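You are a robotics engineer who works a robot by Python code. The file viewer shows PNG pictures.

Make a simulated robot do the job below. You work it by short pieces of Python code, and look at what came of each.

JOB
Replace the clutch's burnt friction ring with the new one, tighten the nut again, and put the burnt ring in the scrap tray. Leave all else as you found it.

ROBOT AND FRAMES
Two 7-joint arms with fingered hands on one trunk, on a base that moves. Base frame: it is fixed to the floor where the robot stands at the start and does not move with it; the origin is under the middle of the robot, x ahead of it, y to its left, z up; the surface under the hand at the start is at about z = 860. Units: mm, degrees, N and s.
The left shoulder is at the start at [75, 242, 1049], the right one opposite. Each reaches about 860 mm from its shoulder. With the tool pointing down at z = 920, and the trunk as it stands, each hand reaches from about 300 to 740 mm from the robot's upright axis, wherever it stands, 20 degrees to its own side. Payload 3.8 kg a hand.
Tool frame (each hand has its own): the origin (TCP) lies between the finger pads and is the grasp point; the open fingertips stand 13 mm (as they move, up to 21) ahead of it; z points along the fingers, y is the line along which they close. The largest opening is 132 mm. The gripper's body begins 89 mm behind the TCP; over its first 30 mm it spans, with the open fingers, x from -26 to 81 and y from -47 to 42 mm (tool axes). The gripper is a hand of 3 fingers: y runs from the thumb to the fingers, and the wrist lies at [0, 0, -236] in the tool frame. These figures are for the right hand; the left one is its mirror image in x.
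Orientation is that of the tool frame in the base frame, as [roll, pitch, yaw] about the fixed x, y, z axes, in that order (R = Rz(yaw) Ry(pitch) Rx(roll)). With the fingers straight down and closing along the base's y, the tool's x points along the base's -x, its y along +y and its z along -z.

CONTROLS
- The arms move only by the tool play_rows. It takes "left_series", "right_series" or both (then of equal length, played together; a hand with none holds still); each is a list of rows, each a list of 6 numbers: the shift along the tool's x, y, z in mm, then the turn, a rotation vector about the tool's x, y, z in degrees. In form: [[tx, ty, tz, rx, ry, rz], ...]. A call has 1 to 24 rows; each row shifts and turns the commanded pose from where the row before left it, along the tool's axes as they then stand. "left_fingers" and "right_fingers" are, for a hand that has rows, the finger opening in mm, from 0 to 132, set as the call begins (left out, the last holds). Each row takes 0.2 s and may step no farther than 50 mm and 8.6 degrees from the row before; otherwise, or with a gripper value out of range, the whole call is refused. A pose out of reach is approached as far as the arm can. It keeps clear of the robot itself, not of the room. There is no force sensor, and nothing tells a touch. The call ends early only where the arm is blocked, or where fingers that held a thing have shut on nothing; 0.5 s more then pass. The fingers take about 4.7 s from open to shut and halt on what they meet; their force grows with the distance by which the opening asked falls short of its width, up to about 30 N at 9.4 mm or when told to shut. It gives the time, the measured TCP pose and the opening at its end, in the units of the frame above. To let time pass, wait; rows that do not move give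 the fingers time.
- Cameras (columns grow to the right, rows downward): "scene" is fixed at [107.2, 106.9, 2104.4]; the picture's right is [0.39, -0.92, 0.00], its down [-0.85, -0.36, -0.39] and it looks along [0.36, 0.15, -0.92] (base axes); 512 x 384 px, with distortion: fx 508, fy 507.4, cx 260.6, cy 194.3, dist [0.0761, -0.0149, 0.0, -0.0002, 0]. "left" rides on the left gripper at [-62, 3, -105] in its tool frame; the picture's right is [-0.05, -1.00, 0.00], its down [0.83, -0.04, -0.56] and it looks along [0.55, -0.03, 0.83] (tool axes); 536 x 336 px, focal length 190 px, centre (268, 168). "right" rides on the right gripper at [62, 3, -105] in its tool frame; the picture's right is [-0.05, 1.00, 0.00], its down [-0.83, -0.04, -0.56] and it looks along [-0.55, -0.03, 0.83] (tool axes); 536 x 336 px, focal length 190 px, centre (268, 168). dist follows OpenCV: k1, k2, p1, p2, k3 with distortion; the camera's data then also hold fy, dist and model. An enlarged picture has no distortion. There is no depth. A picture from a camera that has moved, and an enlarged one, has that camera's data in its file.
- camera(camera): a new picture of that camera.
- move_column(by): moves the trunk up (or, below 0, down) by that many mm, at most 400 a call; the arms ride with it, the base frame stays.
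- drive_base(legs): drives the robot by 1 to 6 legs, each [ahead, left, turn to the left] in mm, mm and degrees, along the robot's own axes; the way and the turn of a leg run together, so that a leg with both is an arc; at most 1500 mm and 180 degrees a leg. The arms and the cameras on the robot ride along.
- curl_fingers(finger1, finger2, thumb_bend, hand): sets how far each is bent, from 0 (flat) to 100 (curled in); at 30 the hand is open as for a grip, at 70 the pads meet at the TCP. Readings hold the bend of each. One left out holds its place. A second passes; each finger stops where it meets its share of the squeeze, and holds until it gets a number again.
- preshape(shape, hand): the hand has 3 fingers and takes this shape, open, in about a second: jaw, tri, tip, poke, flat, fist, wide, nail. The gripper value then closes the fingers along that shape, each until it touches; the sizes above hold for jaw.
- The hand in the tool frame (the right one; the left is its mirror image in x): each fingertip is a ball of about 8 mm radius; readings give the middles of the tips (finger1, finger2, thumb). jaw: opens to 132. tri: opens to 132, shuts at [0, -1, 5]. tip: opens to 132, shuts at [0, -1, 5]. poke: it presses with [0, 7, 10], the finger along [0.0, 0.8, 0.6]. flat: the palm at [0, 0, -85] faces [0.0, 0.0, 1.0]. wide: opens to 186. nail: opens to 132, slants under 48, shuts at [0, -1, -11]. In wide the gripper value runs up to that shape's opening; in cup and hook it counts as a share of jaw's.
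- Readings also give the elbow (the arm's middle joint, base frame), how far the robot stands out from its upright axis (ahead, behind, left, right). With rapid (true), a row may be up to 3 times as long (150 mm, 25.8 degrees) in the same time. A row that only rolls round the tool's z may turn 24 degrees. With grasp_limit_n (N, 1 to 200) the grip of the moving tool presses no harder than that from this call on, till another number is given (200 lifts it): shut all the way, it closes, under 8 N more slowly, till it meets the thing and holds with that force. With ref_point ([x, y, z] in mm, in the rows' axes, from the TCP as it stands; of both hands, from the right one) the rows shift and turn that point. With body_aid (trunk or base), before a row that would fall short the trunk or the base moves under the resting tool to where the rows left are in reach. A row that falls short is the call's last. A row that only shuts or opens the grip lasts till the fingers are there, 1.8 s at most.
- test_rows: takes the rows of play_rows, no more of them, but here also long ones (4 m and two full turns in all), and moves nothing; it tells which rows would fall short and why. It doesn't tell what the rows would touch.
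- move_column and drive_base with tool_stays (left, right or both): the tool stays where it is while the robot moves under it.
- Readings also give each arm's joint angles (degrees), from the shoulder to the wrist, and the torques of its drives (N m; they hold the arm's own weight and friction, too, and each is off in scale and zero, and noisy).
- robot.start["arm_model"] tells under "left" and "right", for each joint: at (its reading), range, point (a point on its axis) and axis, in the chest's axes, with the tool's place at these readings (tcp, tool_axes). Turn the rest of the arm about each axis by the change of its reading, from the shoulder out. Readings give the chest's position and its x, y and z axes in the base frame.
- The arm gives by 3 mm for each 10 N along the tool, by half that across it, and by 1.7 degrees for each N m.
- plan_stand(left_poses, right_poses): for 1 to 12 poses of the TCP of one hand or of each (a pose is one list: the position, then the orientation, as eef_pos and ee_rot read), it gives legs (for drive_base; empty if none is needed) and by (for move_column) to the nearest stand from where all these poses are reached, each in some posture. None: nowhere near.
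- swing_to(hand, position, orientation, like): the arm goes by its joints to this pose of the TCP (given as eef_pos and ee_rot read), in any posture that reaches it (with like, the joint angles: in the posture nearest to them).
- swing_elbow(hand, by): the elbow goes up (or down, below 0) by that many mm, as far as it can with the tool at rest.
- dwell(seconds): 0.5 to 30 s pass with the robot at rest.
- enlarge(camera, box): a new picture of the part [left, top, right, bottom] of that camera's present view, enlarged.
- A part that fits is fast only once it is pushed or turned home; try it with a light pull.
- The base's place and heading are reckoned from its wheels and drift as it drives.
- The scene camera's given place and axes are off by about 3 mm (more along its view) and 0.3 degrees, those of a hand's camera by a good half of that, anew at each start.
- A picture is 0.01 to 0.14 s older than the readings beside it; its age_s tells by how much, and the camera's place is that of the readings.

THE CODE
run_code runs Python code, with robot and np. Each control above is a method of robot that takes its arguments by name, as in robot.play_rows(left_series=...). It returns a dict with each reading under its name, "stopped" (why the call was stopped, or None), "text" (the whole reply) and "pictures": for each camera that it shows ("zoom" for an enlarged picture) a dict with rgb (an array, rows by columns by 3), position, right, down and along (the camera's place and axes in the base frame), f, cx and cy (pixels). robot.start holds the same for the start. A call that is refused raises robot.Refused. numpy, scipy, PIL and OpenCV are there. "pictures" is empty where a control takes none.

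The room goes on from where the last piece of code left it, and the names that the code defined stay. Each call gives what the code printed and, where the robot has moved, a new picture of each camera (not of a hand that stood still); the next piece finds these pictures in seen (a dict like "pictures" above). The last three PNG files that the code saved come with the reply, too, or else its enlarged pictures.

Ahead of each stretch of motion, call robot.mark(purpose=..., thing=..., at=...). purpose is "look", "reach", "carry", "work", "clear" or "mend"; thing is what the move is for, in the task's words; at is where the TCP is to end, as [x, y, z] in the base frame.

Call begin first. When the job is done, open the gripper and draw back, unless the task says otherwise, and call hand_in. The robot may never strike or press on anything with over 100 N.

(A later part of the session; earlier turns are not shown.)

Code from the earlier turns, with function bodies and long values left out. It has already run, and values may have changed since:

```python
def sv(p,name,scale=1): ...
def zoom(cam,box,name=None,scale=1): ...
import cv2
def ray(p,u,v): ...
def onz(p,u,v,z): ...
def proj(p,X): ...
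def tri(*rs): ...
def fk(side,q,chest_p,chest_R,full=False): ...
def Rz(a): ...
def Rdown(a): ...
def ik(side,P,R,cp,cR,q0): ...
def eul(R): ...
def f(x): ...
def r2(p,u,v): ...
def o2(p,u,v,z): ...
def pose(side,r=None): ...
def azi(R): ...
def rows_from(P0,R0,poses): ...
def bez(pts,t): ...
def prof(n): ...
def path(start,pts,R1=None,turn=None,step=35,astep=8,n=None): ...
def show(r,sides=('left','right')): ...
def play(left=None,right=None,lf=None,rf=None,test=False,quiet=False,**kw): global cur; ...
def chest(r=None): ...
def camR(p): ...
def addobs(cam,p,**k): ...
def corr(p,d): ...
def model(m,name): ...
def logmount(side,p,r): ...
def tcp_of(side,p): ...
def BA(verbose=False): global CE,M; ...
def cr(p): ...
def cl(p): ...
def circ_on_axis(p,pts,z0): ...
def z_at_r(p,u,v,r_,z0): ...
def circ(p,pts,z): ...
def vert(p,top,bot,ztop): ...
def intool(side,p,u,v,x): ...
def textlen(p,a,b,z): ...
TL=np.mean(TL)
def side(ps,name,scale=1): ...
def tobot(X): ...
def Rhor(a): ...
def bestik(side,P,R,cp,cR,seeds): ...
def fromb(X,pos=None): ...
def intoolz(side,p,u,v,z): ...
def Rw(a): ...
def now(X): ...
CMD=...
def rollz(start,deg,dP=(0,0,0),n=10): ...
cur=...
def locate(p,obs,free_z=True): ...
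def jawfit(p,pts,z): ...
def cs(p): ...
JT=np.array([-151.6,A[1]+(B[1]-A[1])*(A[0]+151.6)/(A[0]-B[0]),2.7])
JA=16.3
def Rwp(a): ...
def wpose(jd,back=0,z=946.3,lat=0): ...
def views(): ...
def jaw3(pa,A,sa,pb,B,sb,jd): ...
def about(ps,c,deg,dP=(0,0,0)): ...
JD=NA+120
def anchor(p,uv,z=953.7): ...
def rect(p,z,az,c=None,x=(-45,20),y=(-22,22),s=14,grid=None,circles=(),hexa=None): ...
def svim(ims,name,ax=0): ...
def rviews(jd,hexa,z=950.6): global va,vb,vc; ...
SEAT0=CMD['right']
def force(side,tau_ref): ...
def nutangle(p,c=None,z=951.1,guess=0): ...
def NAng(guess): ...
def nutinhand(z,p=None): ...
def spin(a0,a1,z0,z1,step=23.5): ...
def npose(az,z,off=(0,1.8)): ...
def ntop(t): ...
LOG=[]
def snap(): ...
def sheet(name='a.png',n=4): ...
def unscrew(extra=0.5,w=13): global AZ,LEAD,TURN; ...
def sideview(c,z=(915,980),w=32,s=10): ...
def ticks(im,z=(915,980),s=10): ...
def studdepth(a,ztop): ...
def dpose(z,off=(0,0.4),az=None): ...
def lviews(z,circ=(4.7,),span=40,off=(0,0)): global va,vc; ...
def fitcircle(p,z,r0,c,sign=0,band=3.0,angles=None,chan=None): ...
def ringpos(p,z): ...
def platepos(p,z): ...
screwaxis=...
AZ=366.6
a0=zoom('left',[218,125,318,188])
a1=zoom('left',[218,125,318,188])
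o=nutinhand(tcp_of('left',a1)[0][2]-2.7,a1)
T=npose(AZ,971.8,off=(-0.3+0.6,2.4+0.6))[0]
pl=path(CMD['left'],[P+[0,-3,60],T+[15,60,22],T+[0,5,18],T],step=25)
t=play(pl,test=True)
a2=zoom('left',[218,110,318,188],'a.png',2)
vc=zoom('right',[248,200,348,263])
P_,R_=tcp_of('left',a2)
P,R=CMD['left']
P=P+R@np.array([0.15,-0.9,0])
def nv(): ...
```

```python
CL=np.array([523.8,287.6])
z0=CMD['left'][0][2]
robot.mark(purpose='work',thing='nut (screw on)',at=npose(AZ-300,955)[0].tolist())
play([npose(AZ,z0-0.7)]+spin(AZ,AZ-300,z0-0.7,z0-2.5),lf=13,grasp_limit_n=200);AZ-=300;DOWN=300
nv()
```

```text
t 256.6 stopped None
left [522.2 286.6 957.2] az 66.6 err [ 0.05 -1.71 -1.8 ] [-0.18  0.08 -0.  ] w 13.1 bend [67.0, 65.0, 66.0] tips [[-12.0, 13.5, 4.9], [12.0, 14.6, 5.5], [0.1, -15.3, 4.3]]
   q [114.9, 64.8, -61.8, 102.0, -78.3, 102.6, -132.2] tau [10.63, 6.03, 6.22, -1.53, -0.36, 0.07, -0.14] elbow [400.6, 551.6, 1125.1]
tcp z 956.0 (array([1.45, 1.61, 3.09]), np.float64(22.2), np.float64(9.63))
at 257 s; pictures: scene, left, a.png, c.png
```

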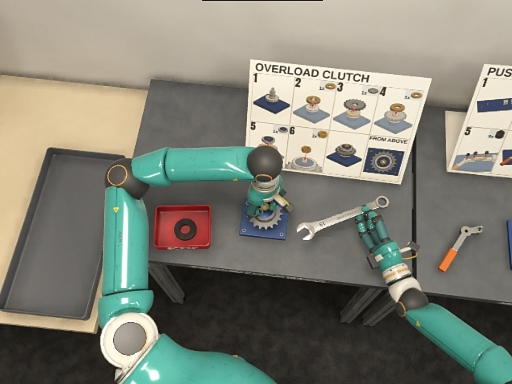

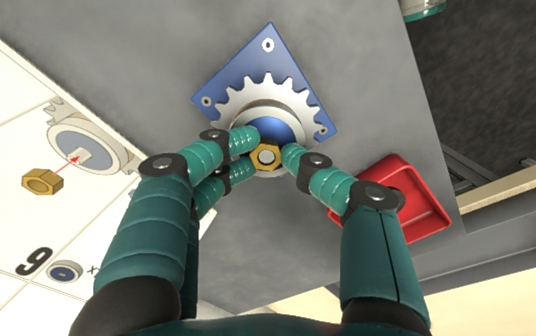

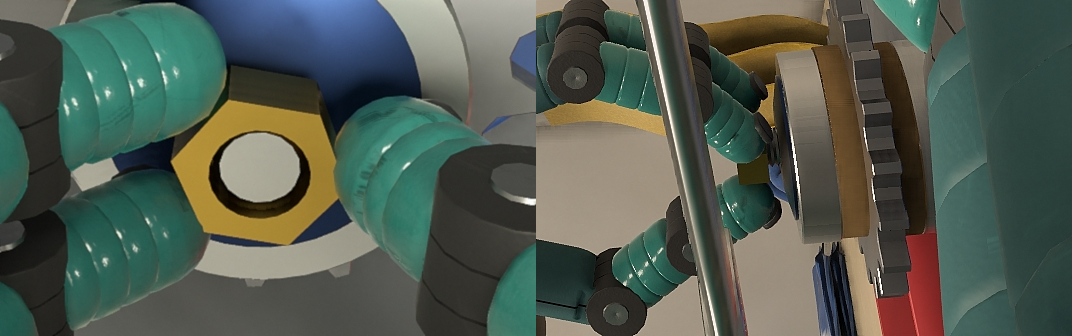

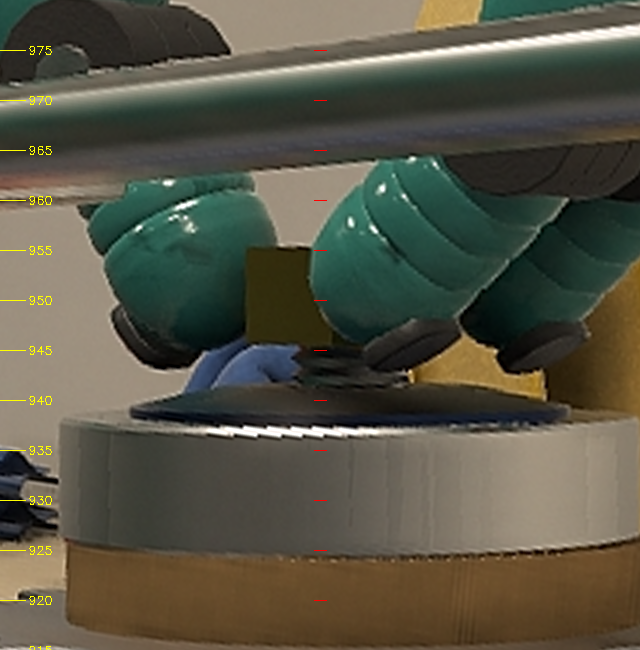

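```python
import inspect
robot.mark(purpose="work",thing="nut",at=[523,287,955])
play([CMD['left']]+spin(AZ,366.6,959,958),lf=26,quiet=True);AZ=366.6
play([CMD['left']],lf=13,quiet=True);print(cur['left_width'],cur['left_fingertips'])
play(spin(AZ,36.6,958,956.4));AZ=36.6
print(cur['left_fingertips'],cur['left_joint torques'])
nv()
```

```text
17.3 [[-11.9, 12.6, 3.2], [11.5, 13.9, 3.4], [0.3, -15.0, 3.0]]
t 265.9 stopped None
left [523.  287.5 954.7] az 36.2 err [ 0.27 -1.55 -1.7 ] [ 0.22  0.04 -0.4 ] w 15.4 bend [67.0, 67.0, 66.0] tips [[-12.4, 13.3, 4.3], [11.5, 13.9, 3.4], [-0.2, -14.6, 3.8]]
   q [114.6, 64.9, -61.1, 102.2, -78.7, 103.2, -162.6] tau [10.52, 5.95, 6.69, -1.08, -0.37, -0.31, -0.03] elbow [402.6, 551.9, 1119.3]
[[-12.4, 13.3, 4.3], [11.5, 13.9, 3.4], [-0.2, -14.6, 3.8]] [10.52, 5.95, 6.69, -1.08, -0.37, -0.31, -0.03]
tcp z 953.4 (array([1.62, 2.53, 3.09]), np.float64(23.8), np.float64(9.78))
at 266 s; pictures: scene, left, a.png, c.png
```

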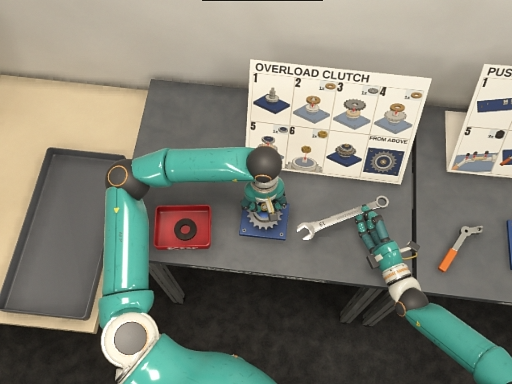

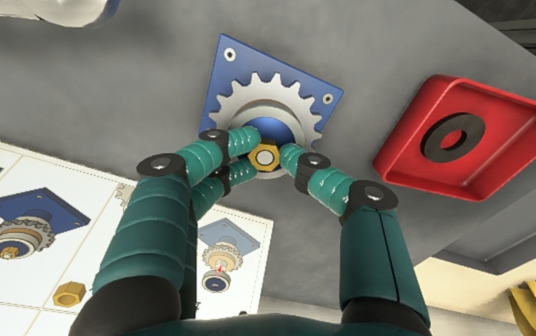

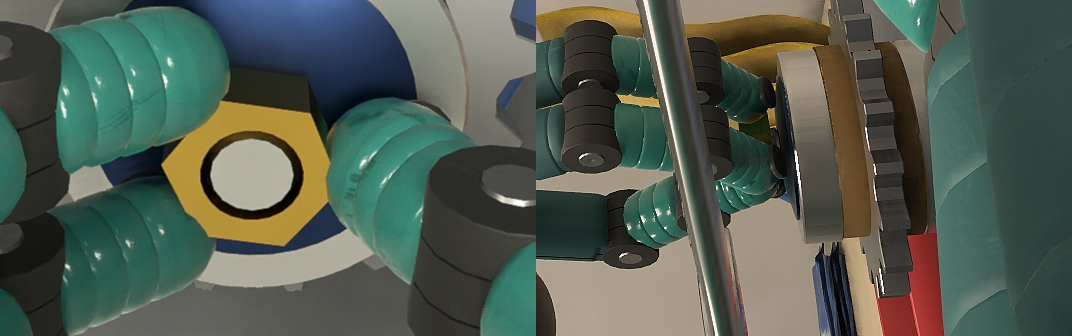

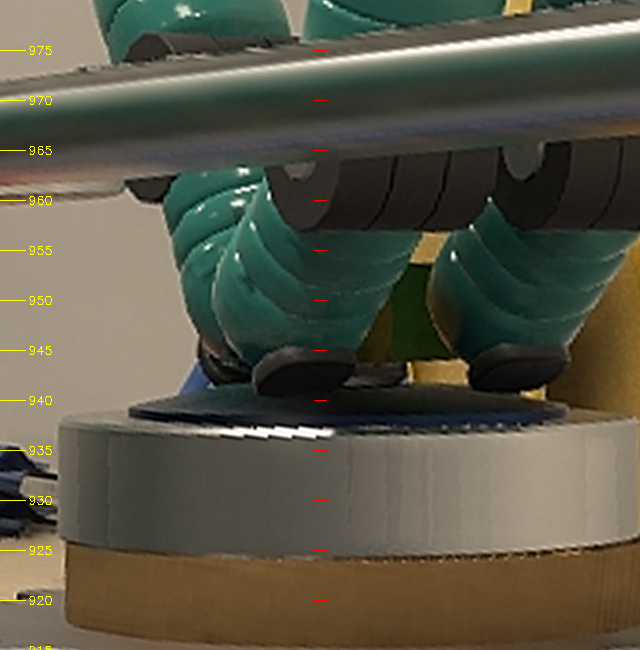

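```python
play([CMD['left']]+spin(AZ,336.6,956.4,956.6),lf=26,quiet=True);AZ=336.6
play([CMD['left']],lf=13,quiet=True);print(cur['left_width'],cur['left_fingertips'])
play(spin(AZ,36.6,956.6,956.2));AZ=36.6
print(cur['left_fingertips'],cur['left_joint torques'])
nv()
```

```text
14.4 [[-11.6, 13.1, 3.3], [11.8, 16.3, 5.0], [0.5, -15.9, 3.6]]
t 274.9 stopped None
left [523.8 289.2 954.4] az 36.8 err [ 1.07  0.15 -1.8 ] [-0.02 -0.14  0.2 ] w 14.8 bend [67.0, 67.0, 65.0] tips [[-12.4, 13.8, 3.2], [11.6, 12.4, 4.8], [-0.3, -14.4, 2.7]]
   q [114.3, 64.9, -61.1, 102.3, -78.9, 102.9, -162.2] tau [10.28, 5.23, 6.32, -0.75, 0.05, -0.09, -0.05] elbow [399.6, 553.4, 1120.3]
[[-12.4, 13.8, 3.2], [11.6, 12.4, 4.8], [-0.3, -14.4, 2.7]] [10.28, 5.23, 6.32, -0.75, 0.05, -0.09, -0.05]
tcp z 954.5 (array([-0.03,  1.88,  3.1 ]), np.float64(0.0), np.float64(9.59))
at 275 s; pictures: scene, a.png, c.png
```

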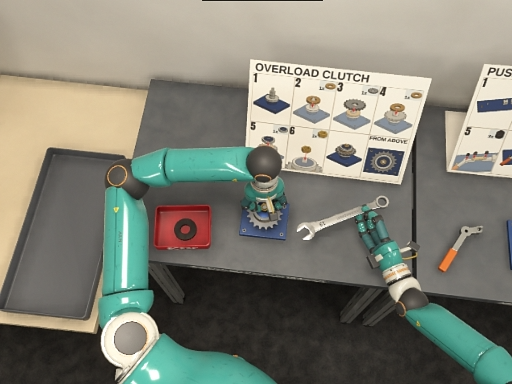

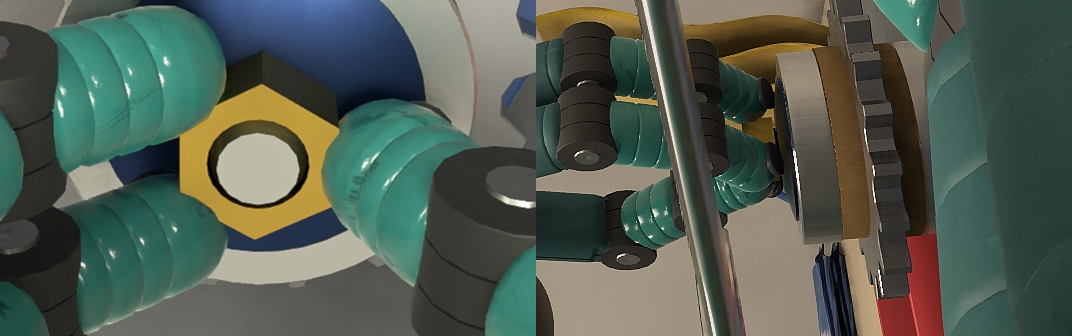

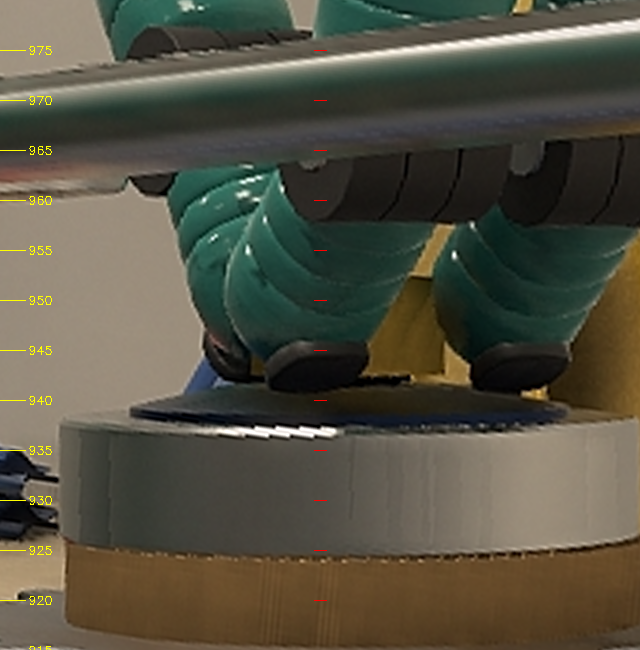

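```python
play([CMD['left']]+spin(AZ,336.8,956.2,956.4),lf=26,quiet=True);AZ=336.8
play([CMD['left']],lf=12,quiet=True);print(cur['left_width'],cur['left_fingertips'])
a,c=snap();print(nutinhand(951.5,a))
play(spin(AZ,146.8,956.4,956.2));AZ=146.8
print(cur['left_fingertips'],cur['left_joint torques'])
nv()
```

```text
15.3 [[-12.1, 15.0, 4.3], [11.4, 12.0, 4.2], [0.1, -13.5, 3.5]]
(array([-0.15,  2.02,  3.11]), np.float64(0.2), np.float64(9.59))
t 282.9 stopped None
left [522.9 284.6 955.2] az 146.5 err [ 0.09 -1.49 -1.  ] [ 0.19  0.11 -0.3 ] w 12.5 bend [67.0, 67.0, 66.0] tips [[-11.9, 15.2, 5.3], [11.5, 12.6, 5.0], [-0.4, -14.2, 4.2]]
   q [119.7, 65.8, -68.2, 101.9, -76.1, 99.3, -53.0] tau [10.43, 4.17, 7.06, -1.55, -0.37, -0.57, -0.15] elbow [398.8, 551.7, 1137.0]
[[-11.9, 15.2, 5.3], [11.5, 12.6, 5.0], [-0.4, -14.2, 4.2]] [10.43, 4.17, 7.06, -1.55, -0.37, -0.57, -0.15]
tcp z 955.4 (array([1.22, 1.43, 3.11]), np.float64(10.0), np.float64(7.01))
at 283 s; pictures: scene, left, a.png, c.png
```

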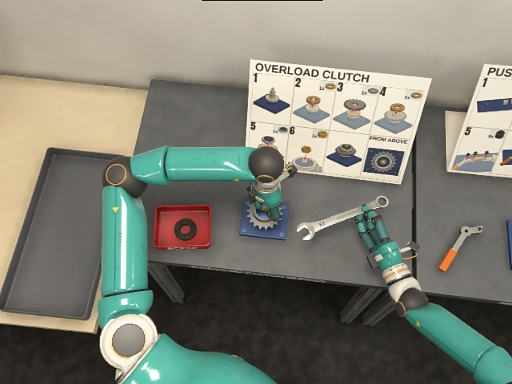

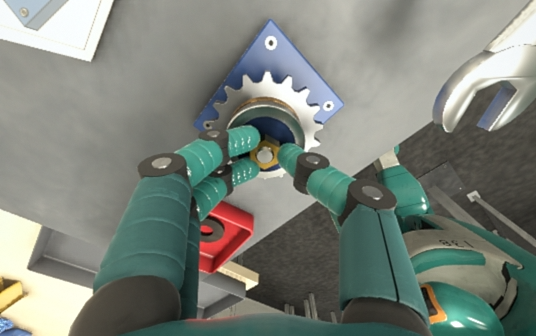

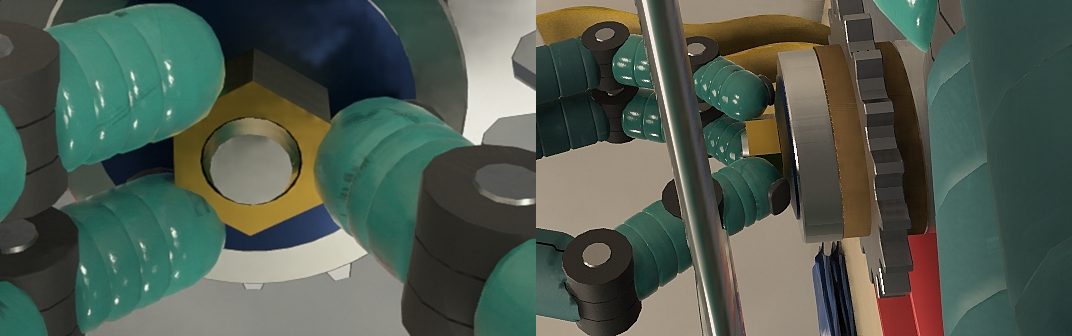

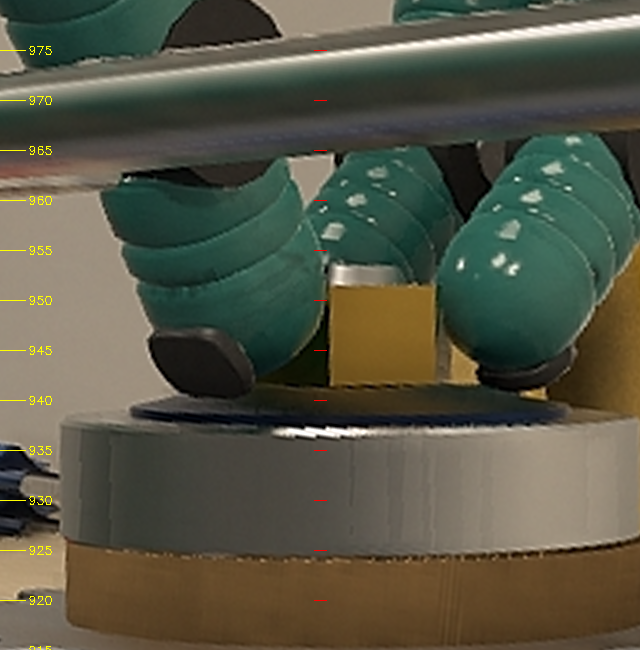

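```python
play(spin(AZ,106.8,956.2,956.2,step=12));AZ=106.8
print(cur['left_fingertips'],cur['left_joint torques'])
nv()
```

```text
t 284.3 stopped None
left [523.5 287.8 955.5] az 106.3 err [ 1.42  0.72 -0.7 ] [ 0.34 -0.11 -0.5 ] w 11.1 bend [66.0, 67.0, 67.0] tips [[-11.9, 15.2, 5.3], [11.5, 12.6, 5.0], [0.1, -15.2, 4.7]]
   q [117.1, 65.2, -64.3, 102.1, -77.5, 101.7, -92.5] tau [10.13, 3.54, 7.03, -1.2, -0.07, -0.35, -0.16] elbow [403.8, 550.4, 1125.7]
[[-11.9, 15.2, 5.3], [11.5, 12.6, 5.0], [0.1, -15.2, 4.7]] [10.13, 3.54, 7.03, -1.2, -0.07, -0.35, -0.16]
tcp z 955.4 (array([0.66, 1.61, 3.1 ]), np.float64(16.7), np.float64(7.99))
at 284 s; pictures: scene, left, a.png, c.png
```

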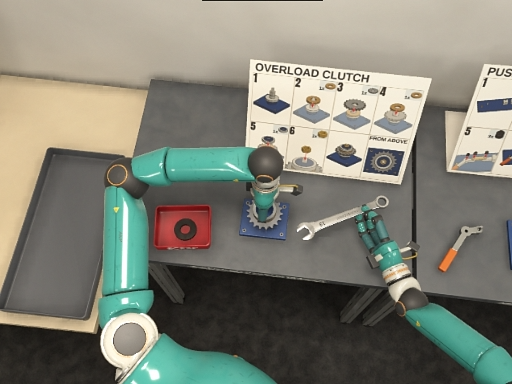

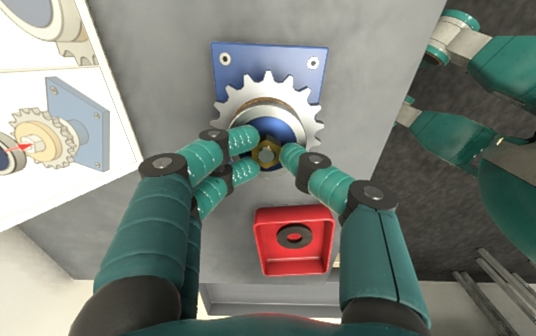

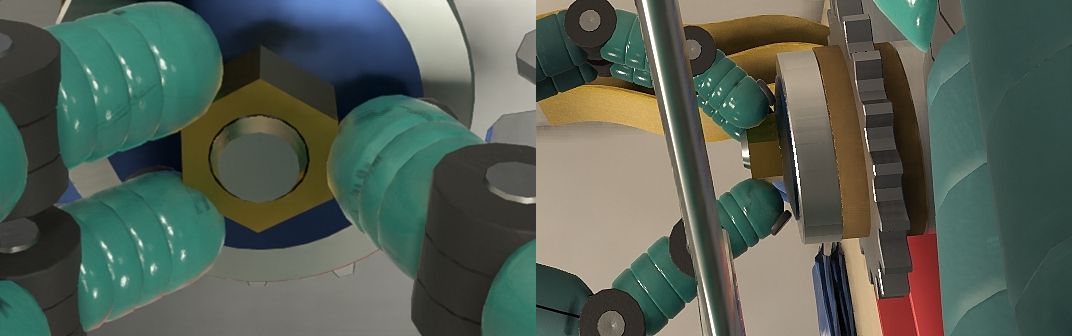

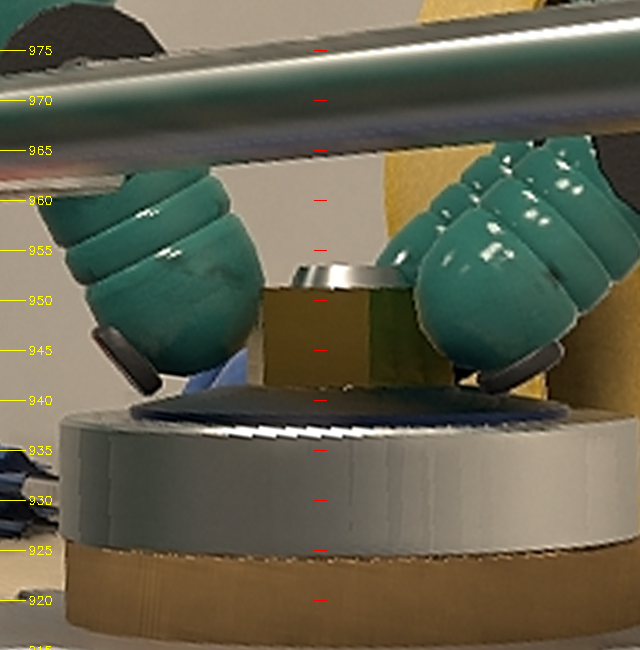

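```python
play(spin(AZ,66.8,956.2,956.2,step=12));AZ=66.8
print(cur['left_fingertips'],cur['left_joint torques'])
nv()
```

```text
t 285.5 stopped None
left [523.1 287.  955.1] az 66.9 err [ 0.95 -1.31 -1.1 ] [0.04 0.09 0.1 ] w 11.4 bend [66.0, 66.0, 67.0] tips [[-11.9, 15.2, 5.3], [12.7, 16.0, 4.9], [0.1, -15.2, 4.7]]
   q [114.6, 64.8, -61.3, 102.3, -78.7, 102.8, -131.9] tau [9.99, 4.82, 6.29, -0.51, 0.26, -0.21, -0.12] elbow [401.1, 552.7, 1123.6]
[[-11.9, 15.2, 5.3], [12.7, 16.0, 4.9], [0.1, -15.2, 4.7]] [9.99, 4.82, 6.29, -0.51, 0.26, -0.21, -0.12]
tcp z 955.8 (array([-0.56,  1.67,  3.1 ]), np.float64(5.7), np.float64(9.43))
at 286 s; pictures: scene, left, a.png, c.png
```

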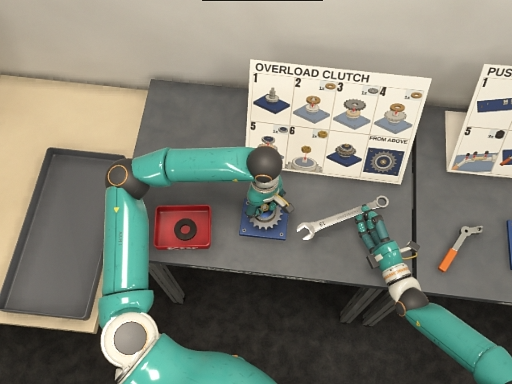

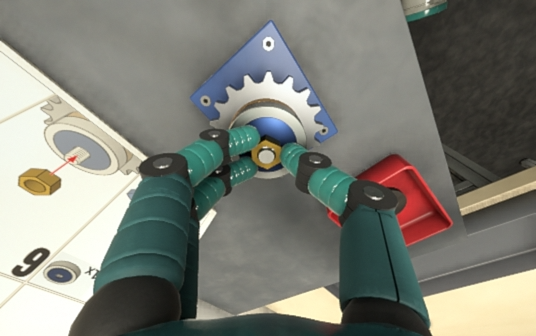

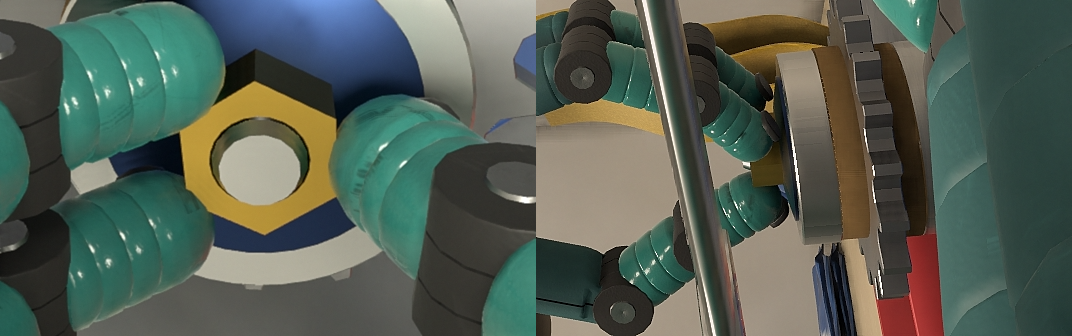

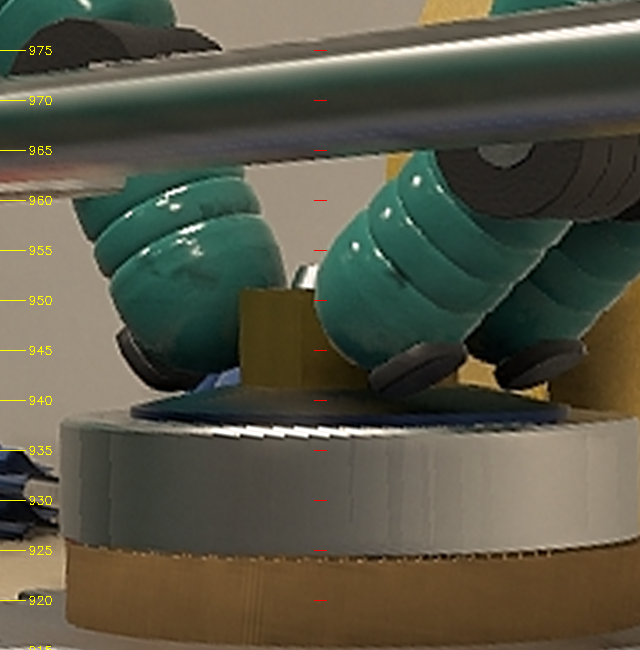

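```python
play(spin(AZ,41.3,956.2,956.2,step=9));AZ=41.3
print(cur['left_fingertips'],cur['left_joint torques'])
nv()
```

```text
t 286.8 stopped None
left [523.4 287.4 955. ] az 41.4 err [ 0.79 -1.55 -1.2 ] [-0.16 -0.27  0.1 ] w 11.4 bend [66.0, 66.0, 67.0] tips [[-11.9, 15.2, 5.3], [12.7, 16.0, 4.9], [0.1, -15.2, 4.7]]
   q [114.6, 64.9, -60.8, 102.4, -78.8, 103.0, -157.3] tau [9.73, 4.59, 6.48, -0.69, 0.06, -0.08, -0.12] elbow [404.4, 550.2, 1119.3]
[[-11.9, 15.2, 5.3], [12.7, 16.0, 4.9], [0.1, -15.2, 4.7]] [9.73, 4.59, 6.48, -0.69, 0.06, -0.08, -0.12]
tcp z 955.9 (array([-0.6 ,  1.43,  3.11]), np.float64(10.8), np.float64(9.41))
at 287 s; pictures: scene, left, a.png, c.png
```

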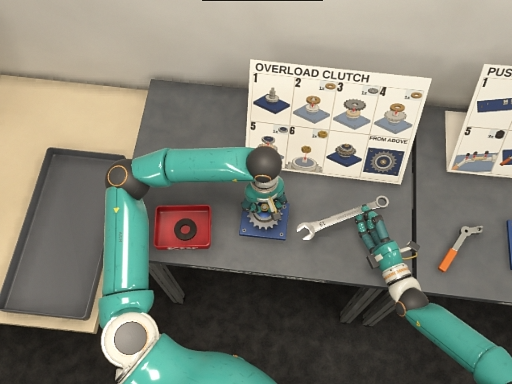

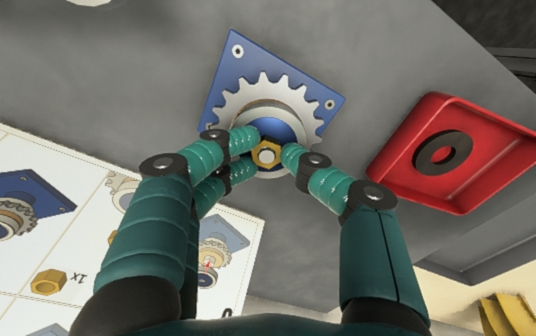

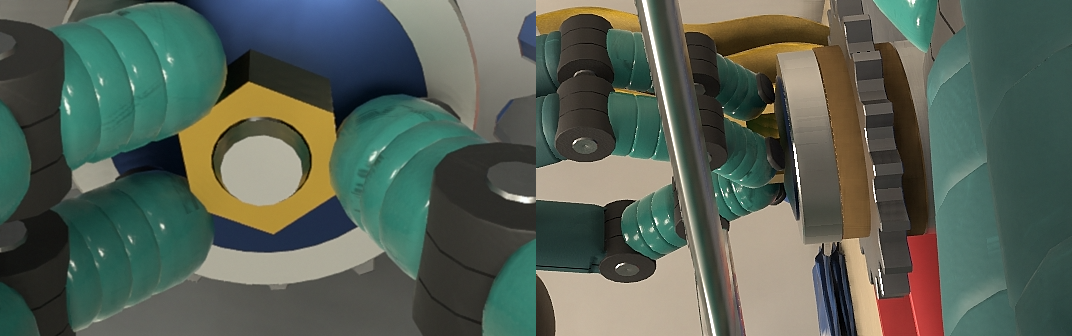

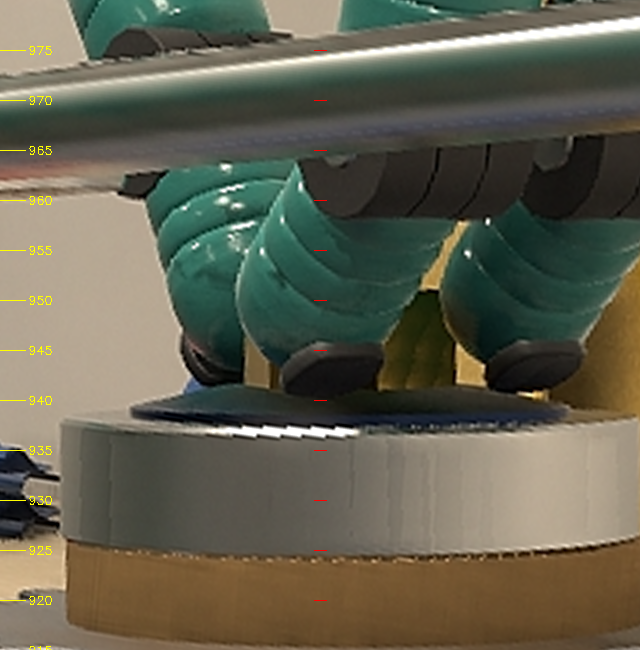

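```python
play([CMD['left']]+spin(AZ,172.2,956.2,956.2),lf=26,quiet=True);AZ=172.2
a,c=snap();svim([ticks(sideview(c,w=32))],'b.png')
play([CMD['left']],lf=12,quiet=True);print(cur['left_width'],cur['left_fingertips'])
play(spin(AZ,112.2,956.2,956.2,step=12));AZ=112.2
print(cur['left_fingertips'],cur['left_joint torques'])
nv()
```

```text
18.6 [[-12.1, 16.4, 5.3], [11.5, 16.7, 5.5], [0.6, -14.1, 1.9]]
t 292.9 stopped None
left [524.9 287.4 960.1] az 112.2 err [2.77 0.48 3.9 ] [ 0.3 -0.2 -0. ] w 14.3 bend [69.0, 68.0, 67.0] tips [[-11.4, 10.7, 4.1], [12.2, 12.2, 3.3], [0.0, -9.3, -0.7]]
   q [117.4, 65.2, -64.6, 101.8, -77.3, 101.5, -86.9] tau [8.75, 1.95, 4.55, -0.8, 0.17, -0.52, -0.19] elbow [401.7, 551.4, 1127.5]
[[-11.4, 10.7, 4.1], [12.2, 12.2, 3.3], [0.0, -9.3, -0.7]] [8.75, 1.95, 4.55, -0.8, 0.17, -0.52, -0.19]
tcp z 958.7 (array([1.53, 0.02, 3.1 ]), np.float64(-22.1), np.float64(7.96))
at 293 s; pictures: scene, left, b.png, a.png, c.png
```

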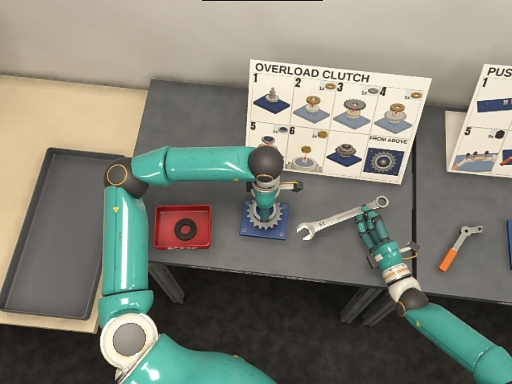

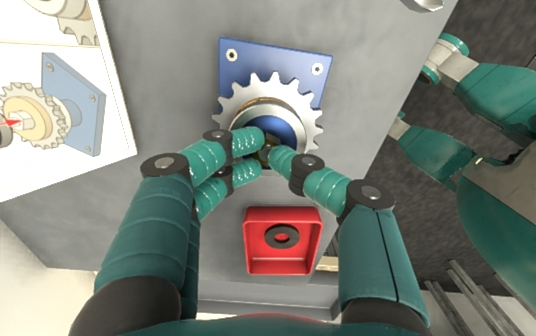

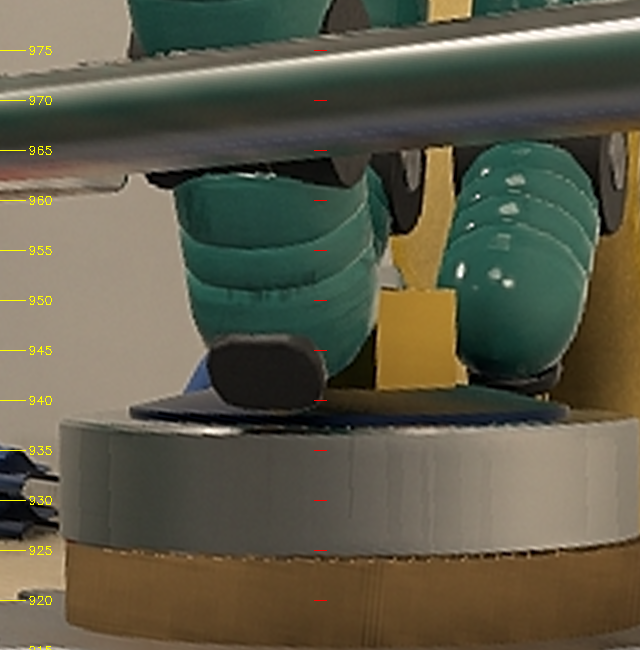

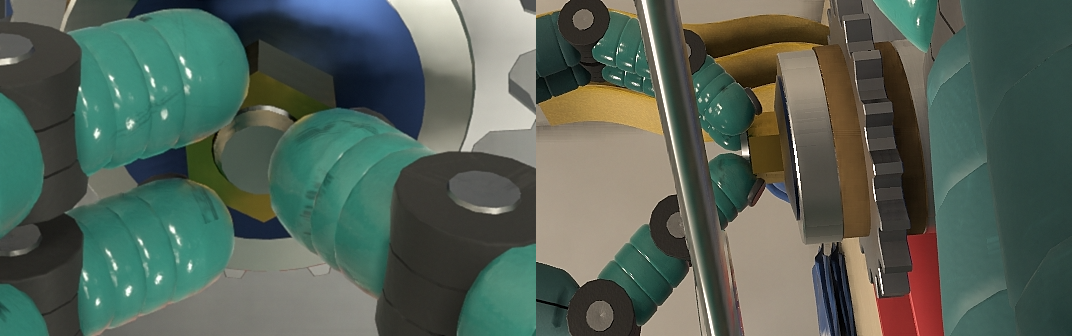

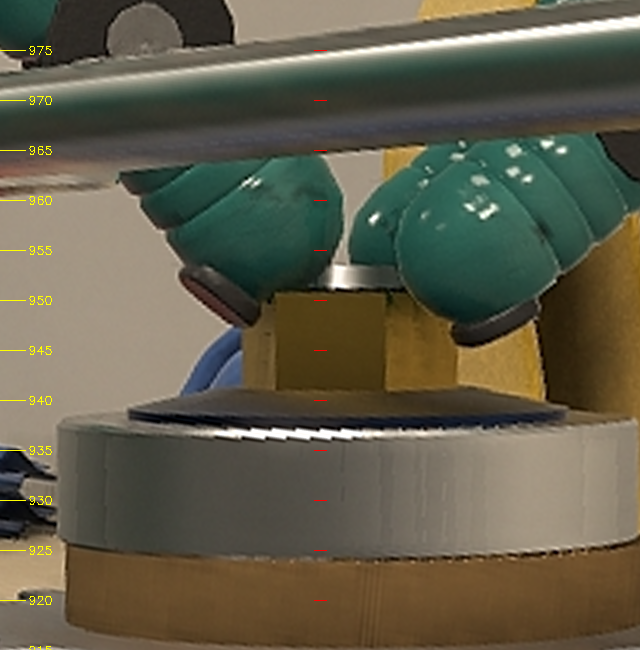

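```python
print(len(LOG))
ims=[]
for k in [0,1,2,-6,-5,-4,-3,-2,-1]:
    a,c=LOG[k];im=sideview(c,z=(934,958),w=22,s=12).copy();cv2.putText(im,'%d az %.0f'%(k,azi(tcp_of('left',a)[1])),(5,20),0,.6,(255,255,0),2);ims.append(im)
from PIL import Image
Image.fromarray(np.vstack([np.hstack(ims[i:i+3]) for i in(0,3,6)])).save('a.png')
```

```text
19
at 293 s; pictures: a.png
```

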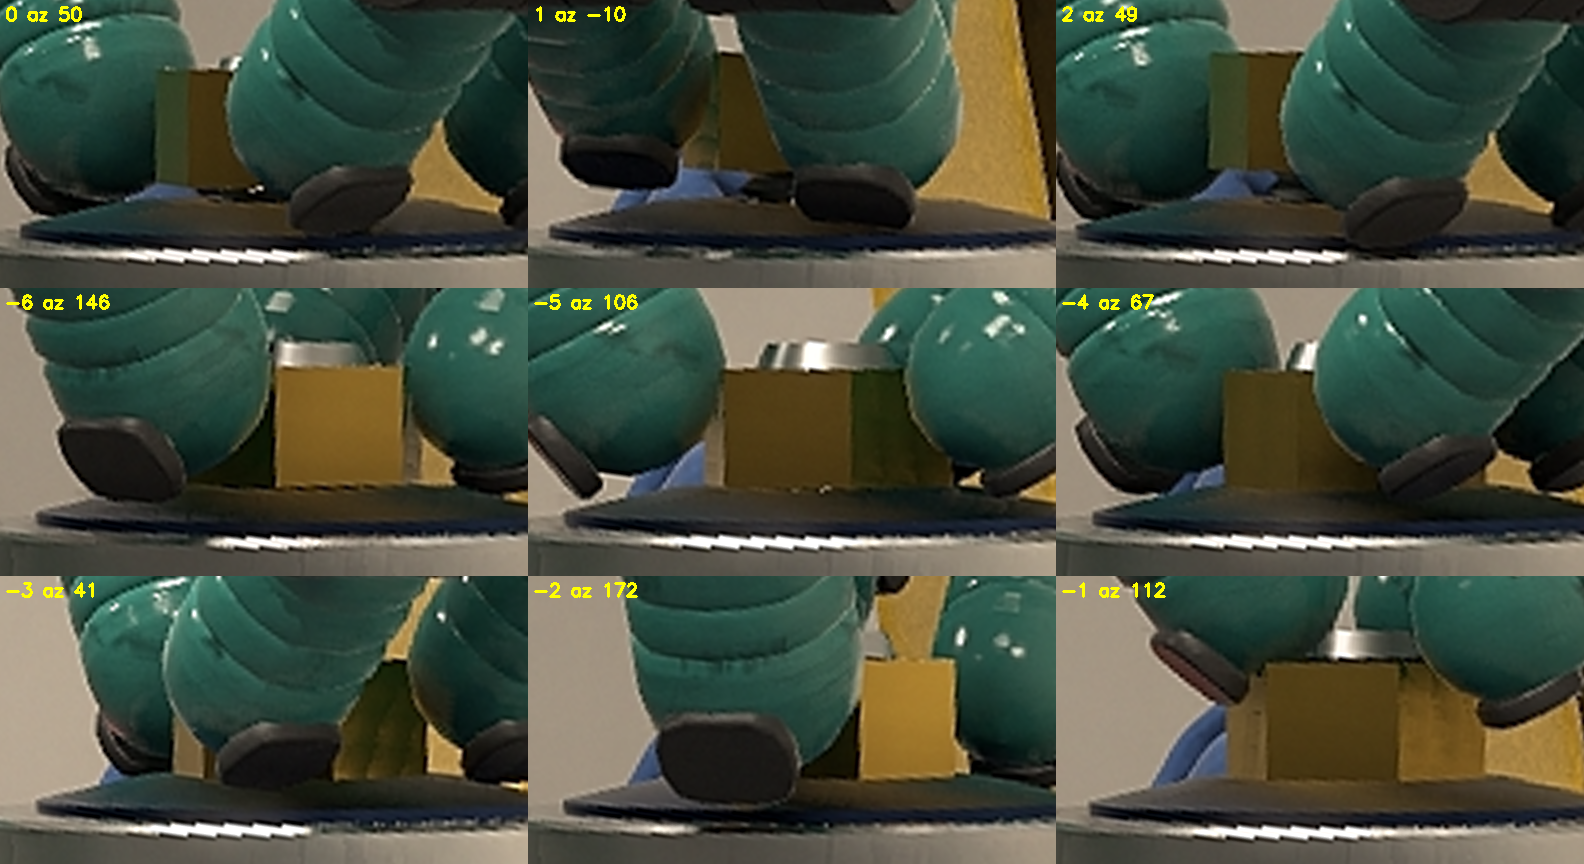

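```python
play([CMD['left'],npose(116,955.6)],lf=26,quiet=True);AZ=116
play([CMD['left']],lf=13,quiet=True);print(cur['left_width'],cur['left_fingertips'],cur['left_eef_pos'])
play(spin(AZ,90,955.6,955.6,step=9));AZ=90
print(cur['left_fingertips'],cur['left_joint torques'])
nv()
```

```text
16.2 [[-12.5, 14.2, 4.0], [12.2, 17.3, 4.9], [-0.1, -14.9, 3.1]] [523.5, 284.2, 954.0]
t 296.6 stopped None
left [521.7 284.  954.7] az 90.1 err [-0.3 -3.6 -0.9] [-0.1 -0.   0.1] w 14.9 bend [68.0, 66.0, 66.0] tips [[-12.9, 12.1, 3.9], [11.7, 14.9, 4.9], [-0.1, -14.9, 3.1]]
   q [115.4, 64.9, -63.0, 102.4, -78.2, 101.6, -108.7] tau [9.74, 6.43, 5.74, -0.82, -0.08, 0.02, -0.09] elbow [403.4, 549.6, 1124.4]
[[-12.9, 12.1, 3.9], [11.7, 14.9, 4.9], [-0.1, -14.9, 3.1]] [9.74, 6.43, 5.74, -0.82, -0.08, 0.02, -0.09]
tcp z 955.0 (array([1.68, 1.17, 3.1 ]), np.float64(24.8), np.float64(9.07))
at 297 s; pictures: scene, left, a.png, c.png
```

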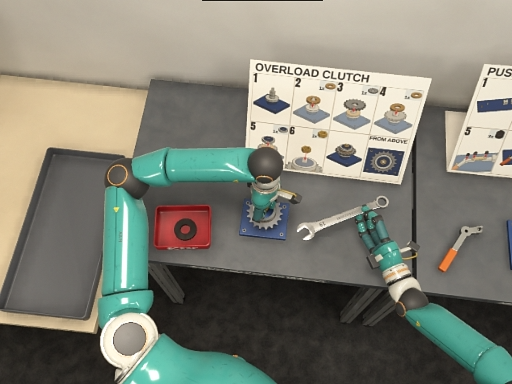

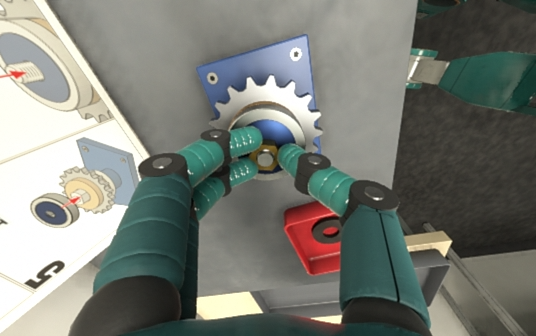

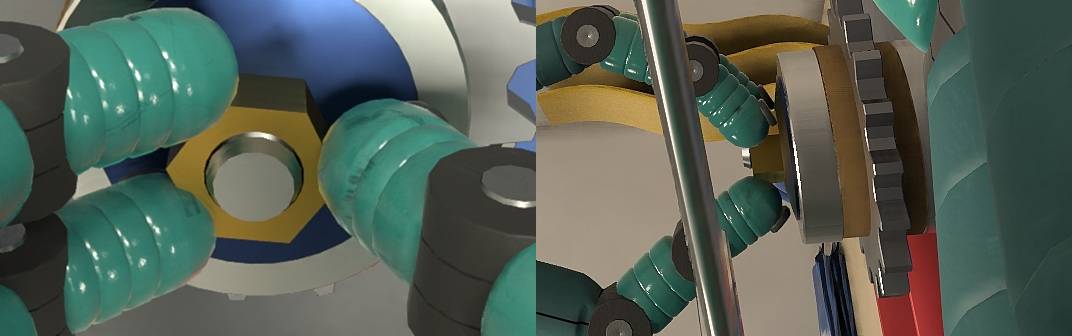

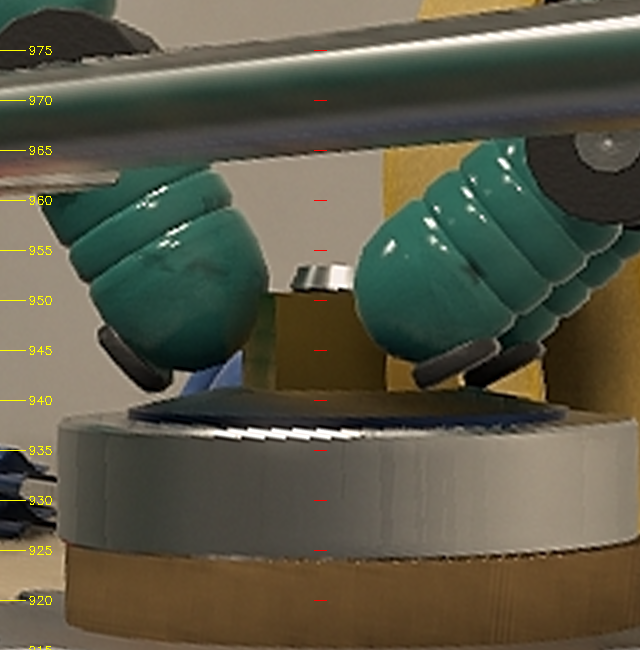

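```python
play(spin(AZ,70,955.6,955.6,step=7));AZ=70
print(cur['left_fingertips'],cur['left_joint torques'])
nv()
```

```text
t 298.1 stopped None
left [522.2 288.  955.1] az 70.2 err [ 0.09 -0.22 -0.5 ] [-0.03 -0.09  0.2 ] w 14.8 bend [67.0, 67.0, 66.0] tips [[-12.4, 14.0, 4.1], [11.7, 13.3, 3.3], [0.6, -15.5, 4.7]]
   q [114.2, 64.6, -61.3, 102.3, -78.9, 102.6, -128.6] tau [10.3, 4.5, 6.38, -1.14, -0.17, -0.4, -0.12] elbow [402.2, 553.0, 1117.9]
[[-12.4, 14.0, 4.1], [11.7, 13.3, 3.3], [0.6, -15.5, 4.7]] [10.3, 4.5, 6.38, -1.14, -0.17, -0.4, -0.12]
tcp z 954.6 (array([-0.11,  1.84,  3.1 ]), np.float64(-15.1), np.float64(9.26))
at 298 s; pictures: scene, left, a.png, c.png
```

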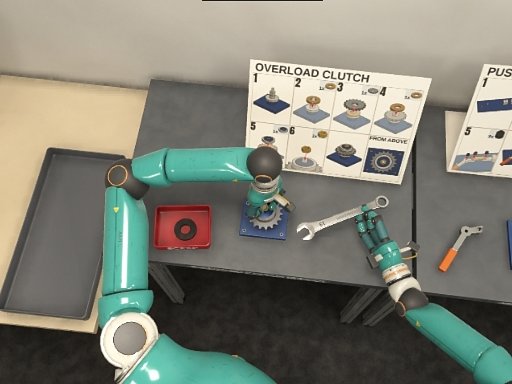

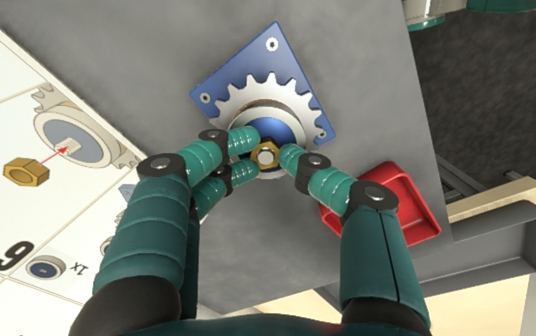

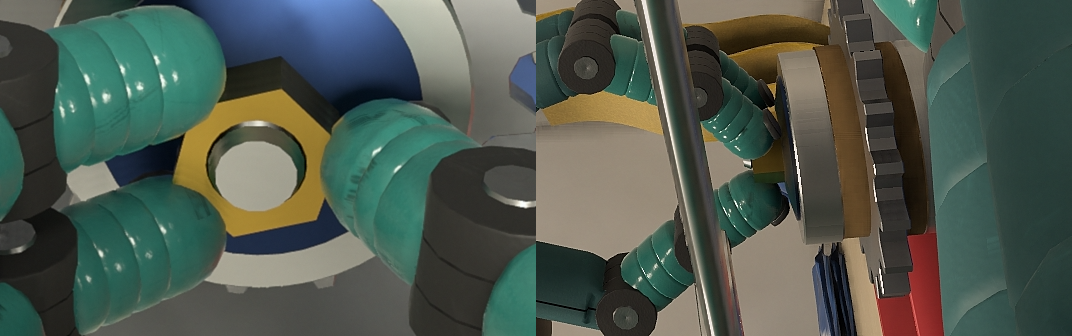

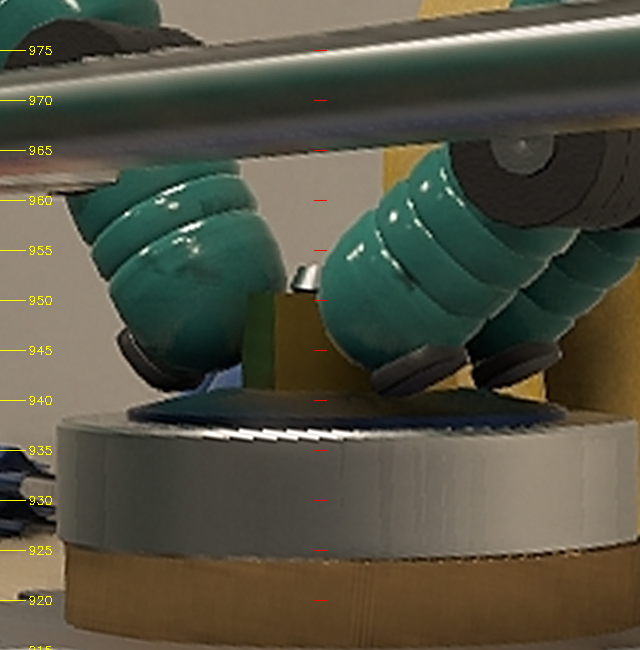

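```python
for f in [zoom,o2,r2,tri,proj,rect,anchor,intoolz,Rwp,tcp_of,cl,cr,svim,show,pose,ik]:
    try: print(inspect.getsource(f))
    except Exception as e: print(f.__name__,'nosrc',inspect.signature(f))
print(SEAT0,JD,JT,JA,TL if 'TL' in globals() else None)
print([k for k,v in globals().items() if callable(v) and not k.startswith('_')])
sw=zoom('scene',[230,140,420,260],'a.png',2)
```

```text
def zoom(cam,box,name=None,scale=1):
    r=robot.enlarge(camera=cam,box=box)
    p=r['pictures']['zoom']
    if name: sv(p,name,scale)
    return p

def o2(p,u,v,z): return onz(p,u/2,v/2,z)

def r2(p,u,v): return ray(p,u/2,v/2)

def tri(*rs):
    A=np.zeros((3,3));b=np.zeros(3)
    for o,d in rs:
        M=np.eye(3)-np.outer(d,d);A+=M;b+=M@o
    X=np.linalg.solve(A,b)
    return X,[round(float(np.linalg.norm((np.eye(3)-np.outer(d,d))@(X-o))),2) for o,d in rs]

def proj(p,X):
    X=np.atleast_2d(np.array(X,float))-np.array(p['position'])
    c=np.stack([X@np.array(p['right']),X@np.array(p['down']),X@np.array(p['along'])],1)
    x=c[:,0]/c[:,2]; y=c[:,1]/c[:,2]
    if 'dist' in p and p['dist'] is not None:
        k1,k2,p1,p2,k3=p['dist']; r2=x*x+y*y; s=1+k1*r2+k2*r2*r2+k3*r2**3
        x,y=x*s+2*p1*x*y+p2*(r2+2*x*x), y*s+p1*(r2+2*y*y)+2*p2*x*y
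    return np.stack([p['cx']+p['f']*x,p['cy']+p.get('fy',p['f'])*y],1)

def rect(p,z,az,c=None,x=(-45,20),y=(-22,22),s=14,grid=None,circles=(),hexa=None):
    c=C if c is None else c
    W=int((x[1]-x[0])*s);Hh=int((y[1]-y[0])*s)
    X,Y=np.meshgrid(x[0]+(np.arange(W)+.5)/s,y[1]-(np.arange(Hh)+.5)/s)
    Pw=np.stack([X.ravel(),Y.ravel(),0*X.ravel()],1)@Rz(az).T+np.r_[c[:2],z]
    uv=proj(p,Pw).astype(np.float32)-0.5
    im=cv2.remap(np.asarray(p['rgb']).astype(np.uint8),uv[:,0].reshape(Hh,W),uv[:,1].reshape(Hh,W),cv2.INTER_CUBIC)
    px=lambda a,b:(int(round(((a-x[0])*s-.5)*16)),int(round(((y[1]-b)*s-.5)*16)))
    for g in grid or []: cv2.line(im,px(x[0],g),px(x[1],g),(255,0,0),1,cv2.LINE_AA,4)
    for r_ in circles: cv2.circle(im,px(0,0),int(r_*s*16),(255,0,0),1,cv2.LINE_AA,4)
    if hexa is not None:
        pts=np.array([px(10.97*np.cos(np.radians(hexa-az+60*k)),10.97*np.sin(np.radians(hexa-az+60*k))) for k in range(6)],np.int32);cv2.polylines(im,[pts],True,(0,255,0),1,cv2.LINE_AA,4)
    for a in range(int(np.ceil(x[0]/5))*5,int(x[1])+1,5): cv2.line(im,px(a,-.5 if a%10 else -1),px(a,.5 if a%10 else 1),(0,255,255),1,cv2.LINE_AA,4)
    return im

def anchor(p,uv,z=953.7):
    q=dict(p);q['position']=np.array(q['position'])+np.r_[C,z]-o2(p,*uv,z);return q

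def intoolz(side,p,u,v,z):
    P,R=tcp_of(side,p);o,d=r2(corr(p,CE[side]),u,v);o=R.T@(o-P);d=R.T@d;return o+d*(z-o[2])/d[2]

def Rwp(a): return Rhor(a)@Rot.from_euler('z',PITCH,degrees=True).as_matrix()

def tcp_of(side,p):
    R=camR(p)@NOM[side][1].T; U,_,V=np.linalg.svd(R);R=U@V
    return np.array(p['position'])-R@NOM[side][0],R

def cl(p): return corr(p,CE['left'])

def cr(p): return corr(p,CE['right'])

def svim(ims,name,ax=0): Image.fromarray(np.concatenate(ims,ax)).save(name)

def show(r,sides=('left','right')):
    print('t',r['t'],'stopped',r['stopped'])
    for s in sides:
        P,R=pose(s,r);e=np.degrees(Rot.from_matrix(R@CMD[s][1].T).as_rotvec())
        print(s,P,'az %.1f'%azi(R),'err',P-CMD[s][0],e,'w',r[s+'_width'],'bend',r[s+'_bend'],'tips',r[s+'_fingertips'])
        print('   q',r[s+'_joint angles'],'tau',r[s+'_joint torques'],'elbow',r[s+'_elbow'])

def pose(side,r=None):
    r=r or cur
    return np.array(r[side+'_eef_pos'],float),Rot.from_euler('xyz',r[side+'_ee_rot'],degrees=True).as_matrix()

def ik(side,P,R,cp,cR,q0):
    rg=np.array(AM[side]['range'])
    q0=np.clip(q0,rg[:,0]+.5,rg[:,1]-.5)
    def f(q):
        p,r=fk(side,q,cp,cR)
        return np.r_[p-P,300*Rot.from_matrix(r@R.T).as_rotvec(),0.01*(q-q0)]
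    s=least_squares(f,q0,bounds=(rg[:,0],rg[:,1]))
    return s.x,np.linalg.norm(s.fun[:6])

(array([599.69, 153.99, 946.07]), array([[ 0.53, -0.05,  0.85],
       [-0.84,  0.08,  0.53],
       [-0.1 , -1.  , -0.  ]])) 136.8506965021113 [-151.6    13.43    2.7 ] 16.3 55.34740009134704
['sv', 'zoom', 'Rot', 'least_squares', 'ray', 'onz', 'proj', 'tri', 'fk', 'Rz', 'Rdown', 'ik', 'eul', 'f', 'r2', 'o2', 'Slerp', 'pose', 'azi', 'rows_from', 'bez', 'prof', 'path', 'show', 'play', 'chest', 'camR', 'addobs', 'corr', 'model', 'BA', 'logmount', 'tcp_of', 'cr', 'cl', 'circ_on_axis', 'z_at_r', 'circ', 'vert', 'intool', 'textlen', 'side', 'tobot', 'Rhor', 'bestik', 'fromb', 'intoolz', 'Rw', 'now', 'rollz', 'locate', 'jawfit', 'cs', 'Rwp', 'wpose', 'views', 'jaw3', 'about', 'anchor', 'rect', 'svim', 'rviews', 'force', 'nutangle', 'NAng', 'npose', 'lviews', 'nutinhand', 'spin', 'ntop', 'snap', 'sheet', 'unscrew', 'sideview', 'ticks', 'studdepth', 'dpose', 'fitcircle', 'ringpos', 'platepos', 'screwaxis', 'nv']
at 298 s; pictures: a.png
```

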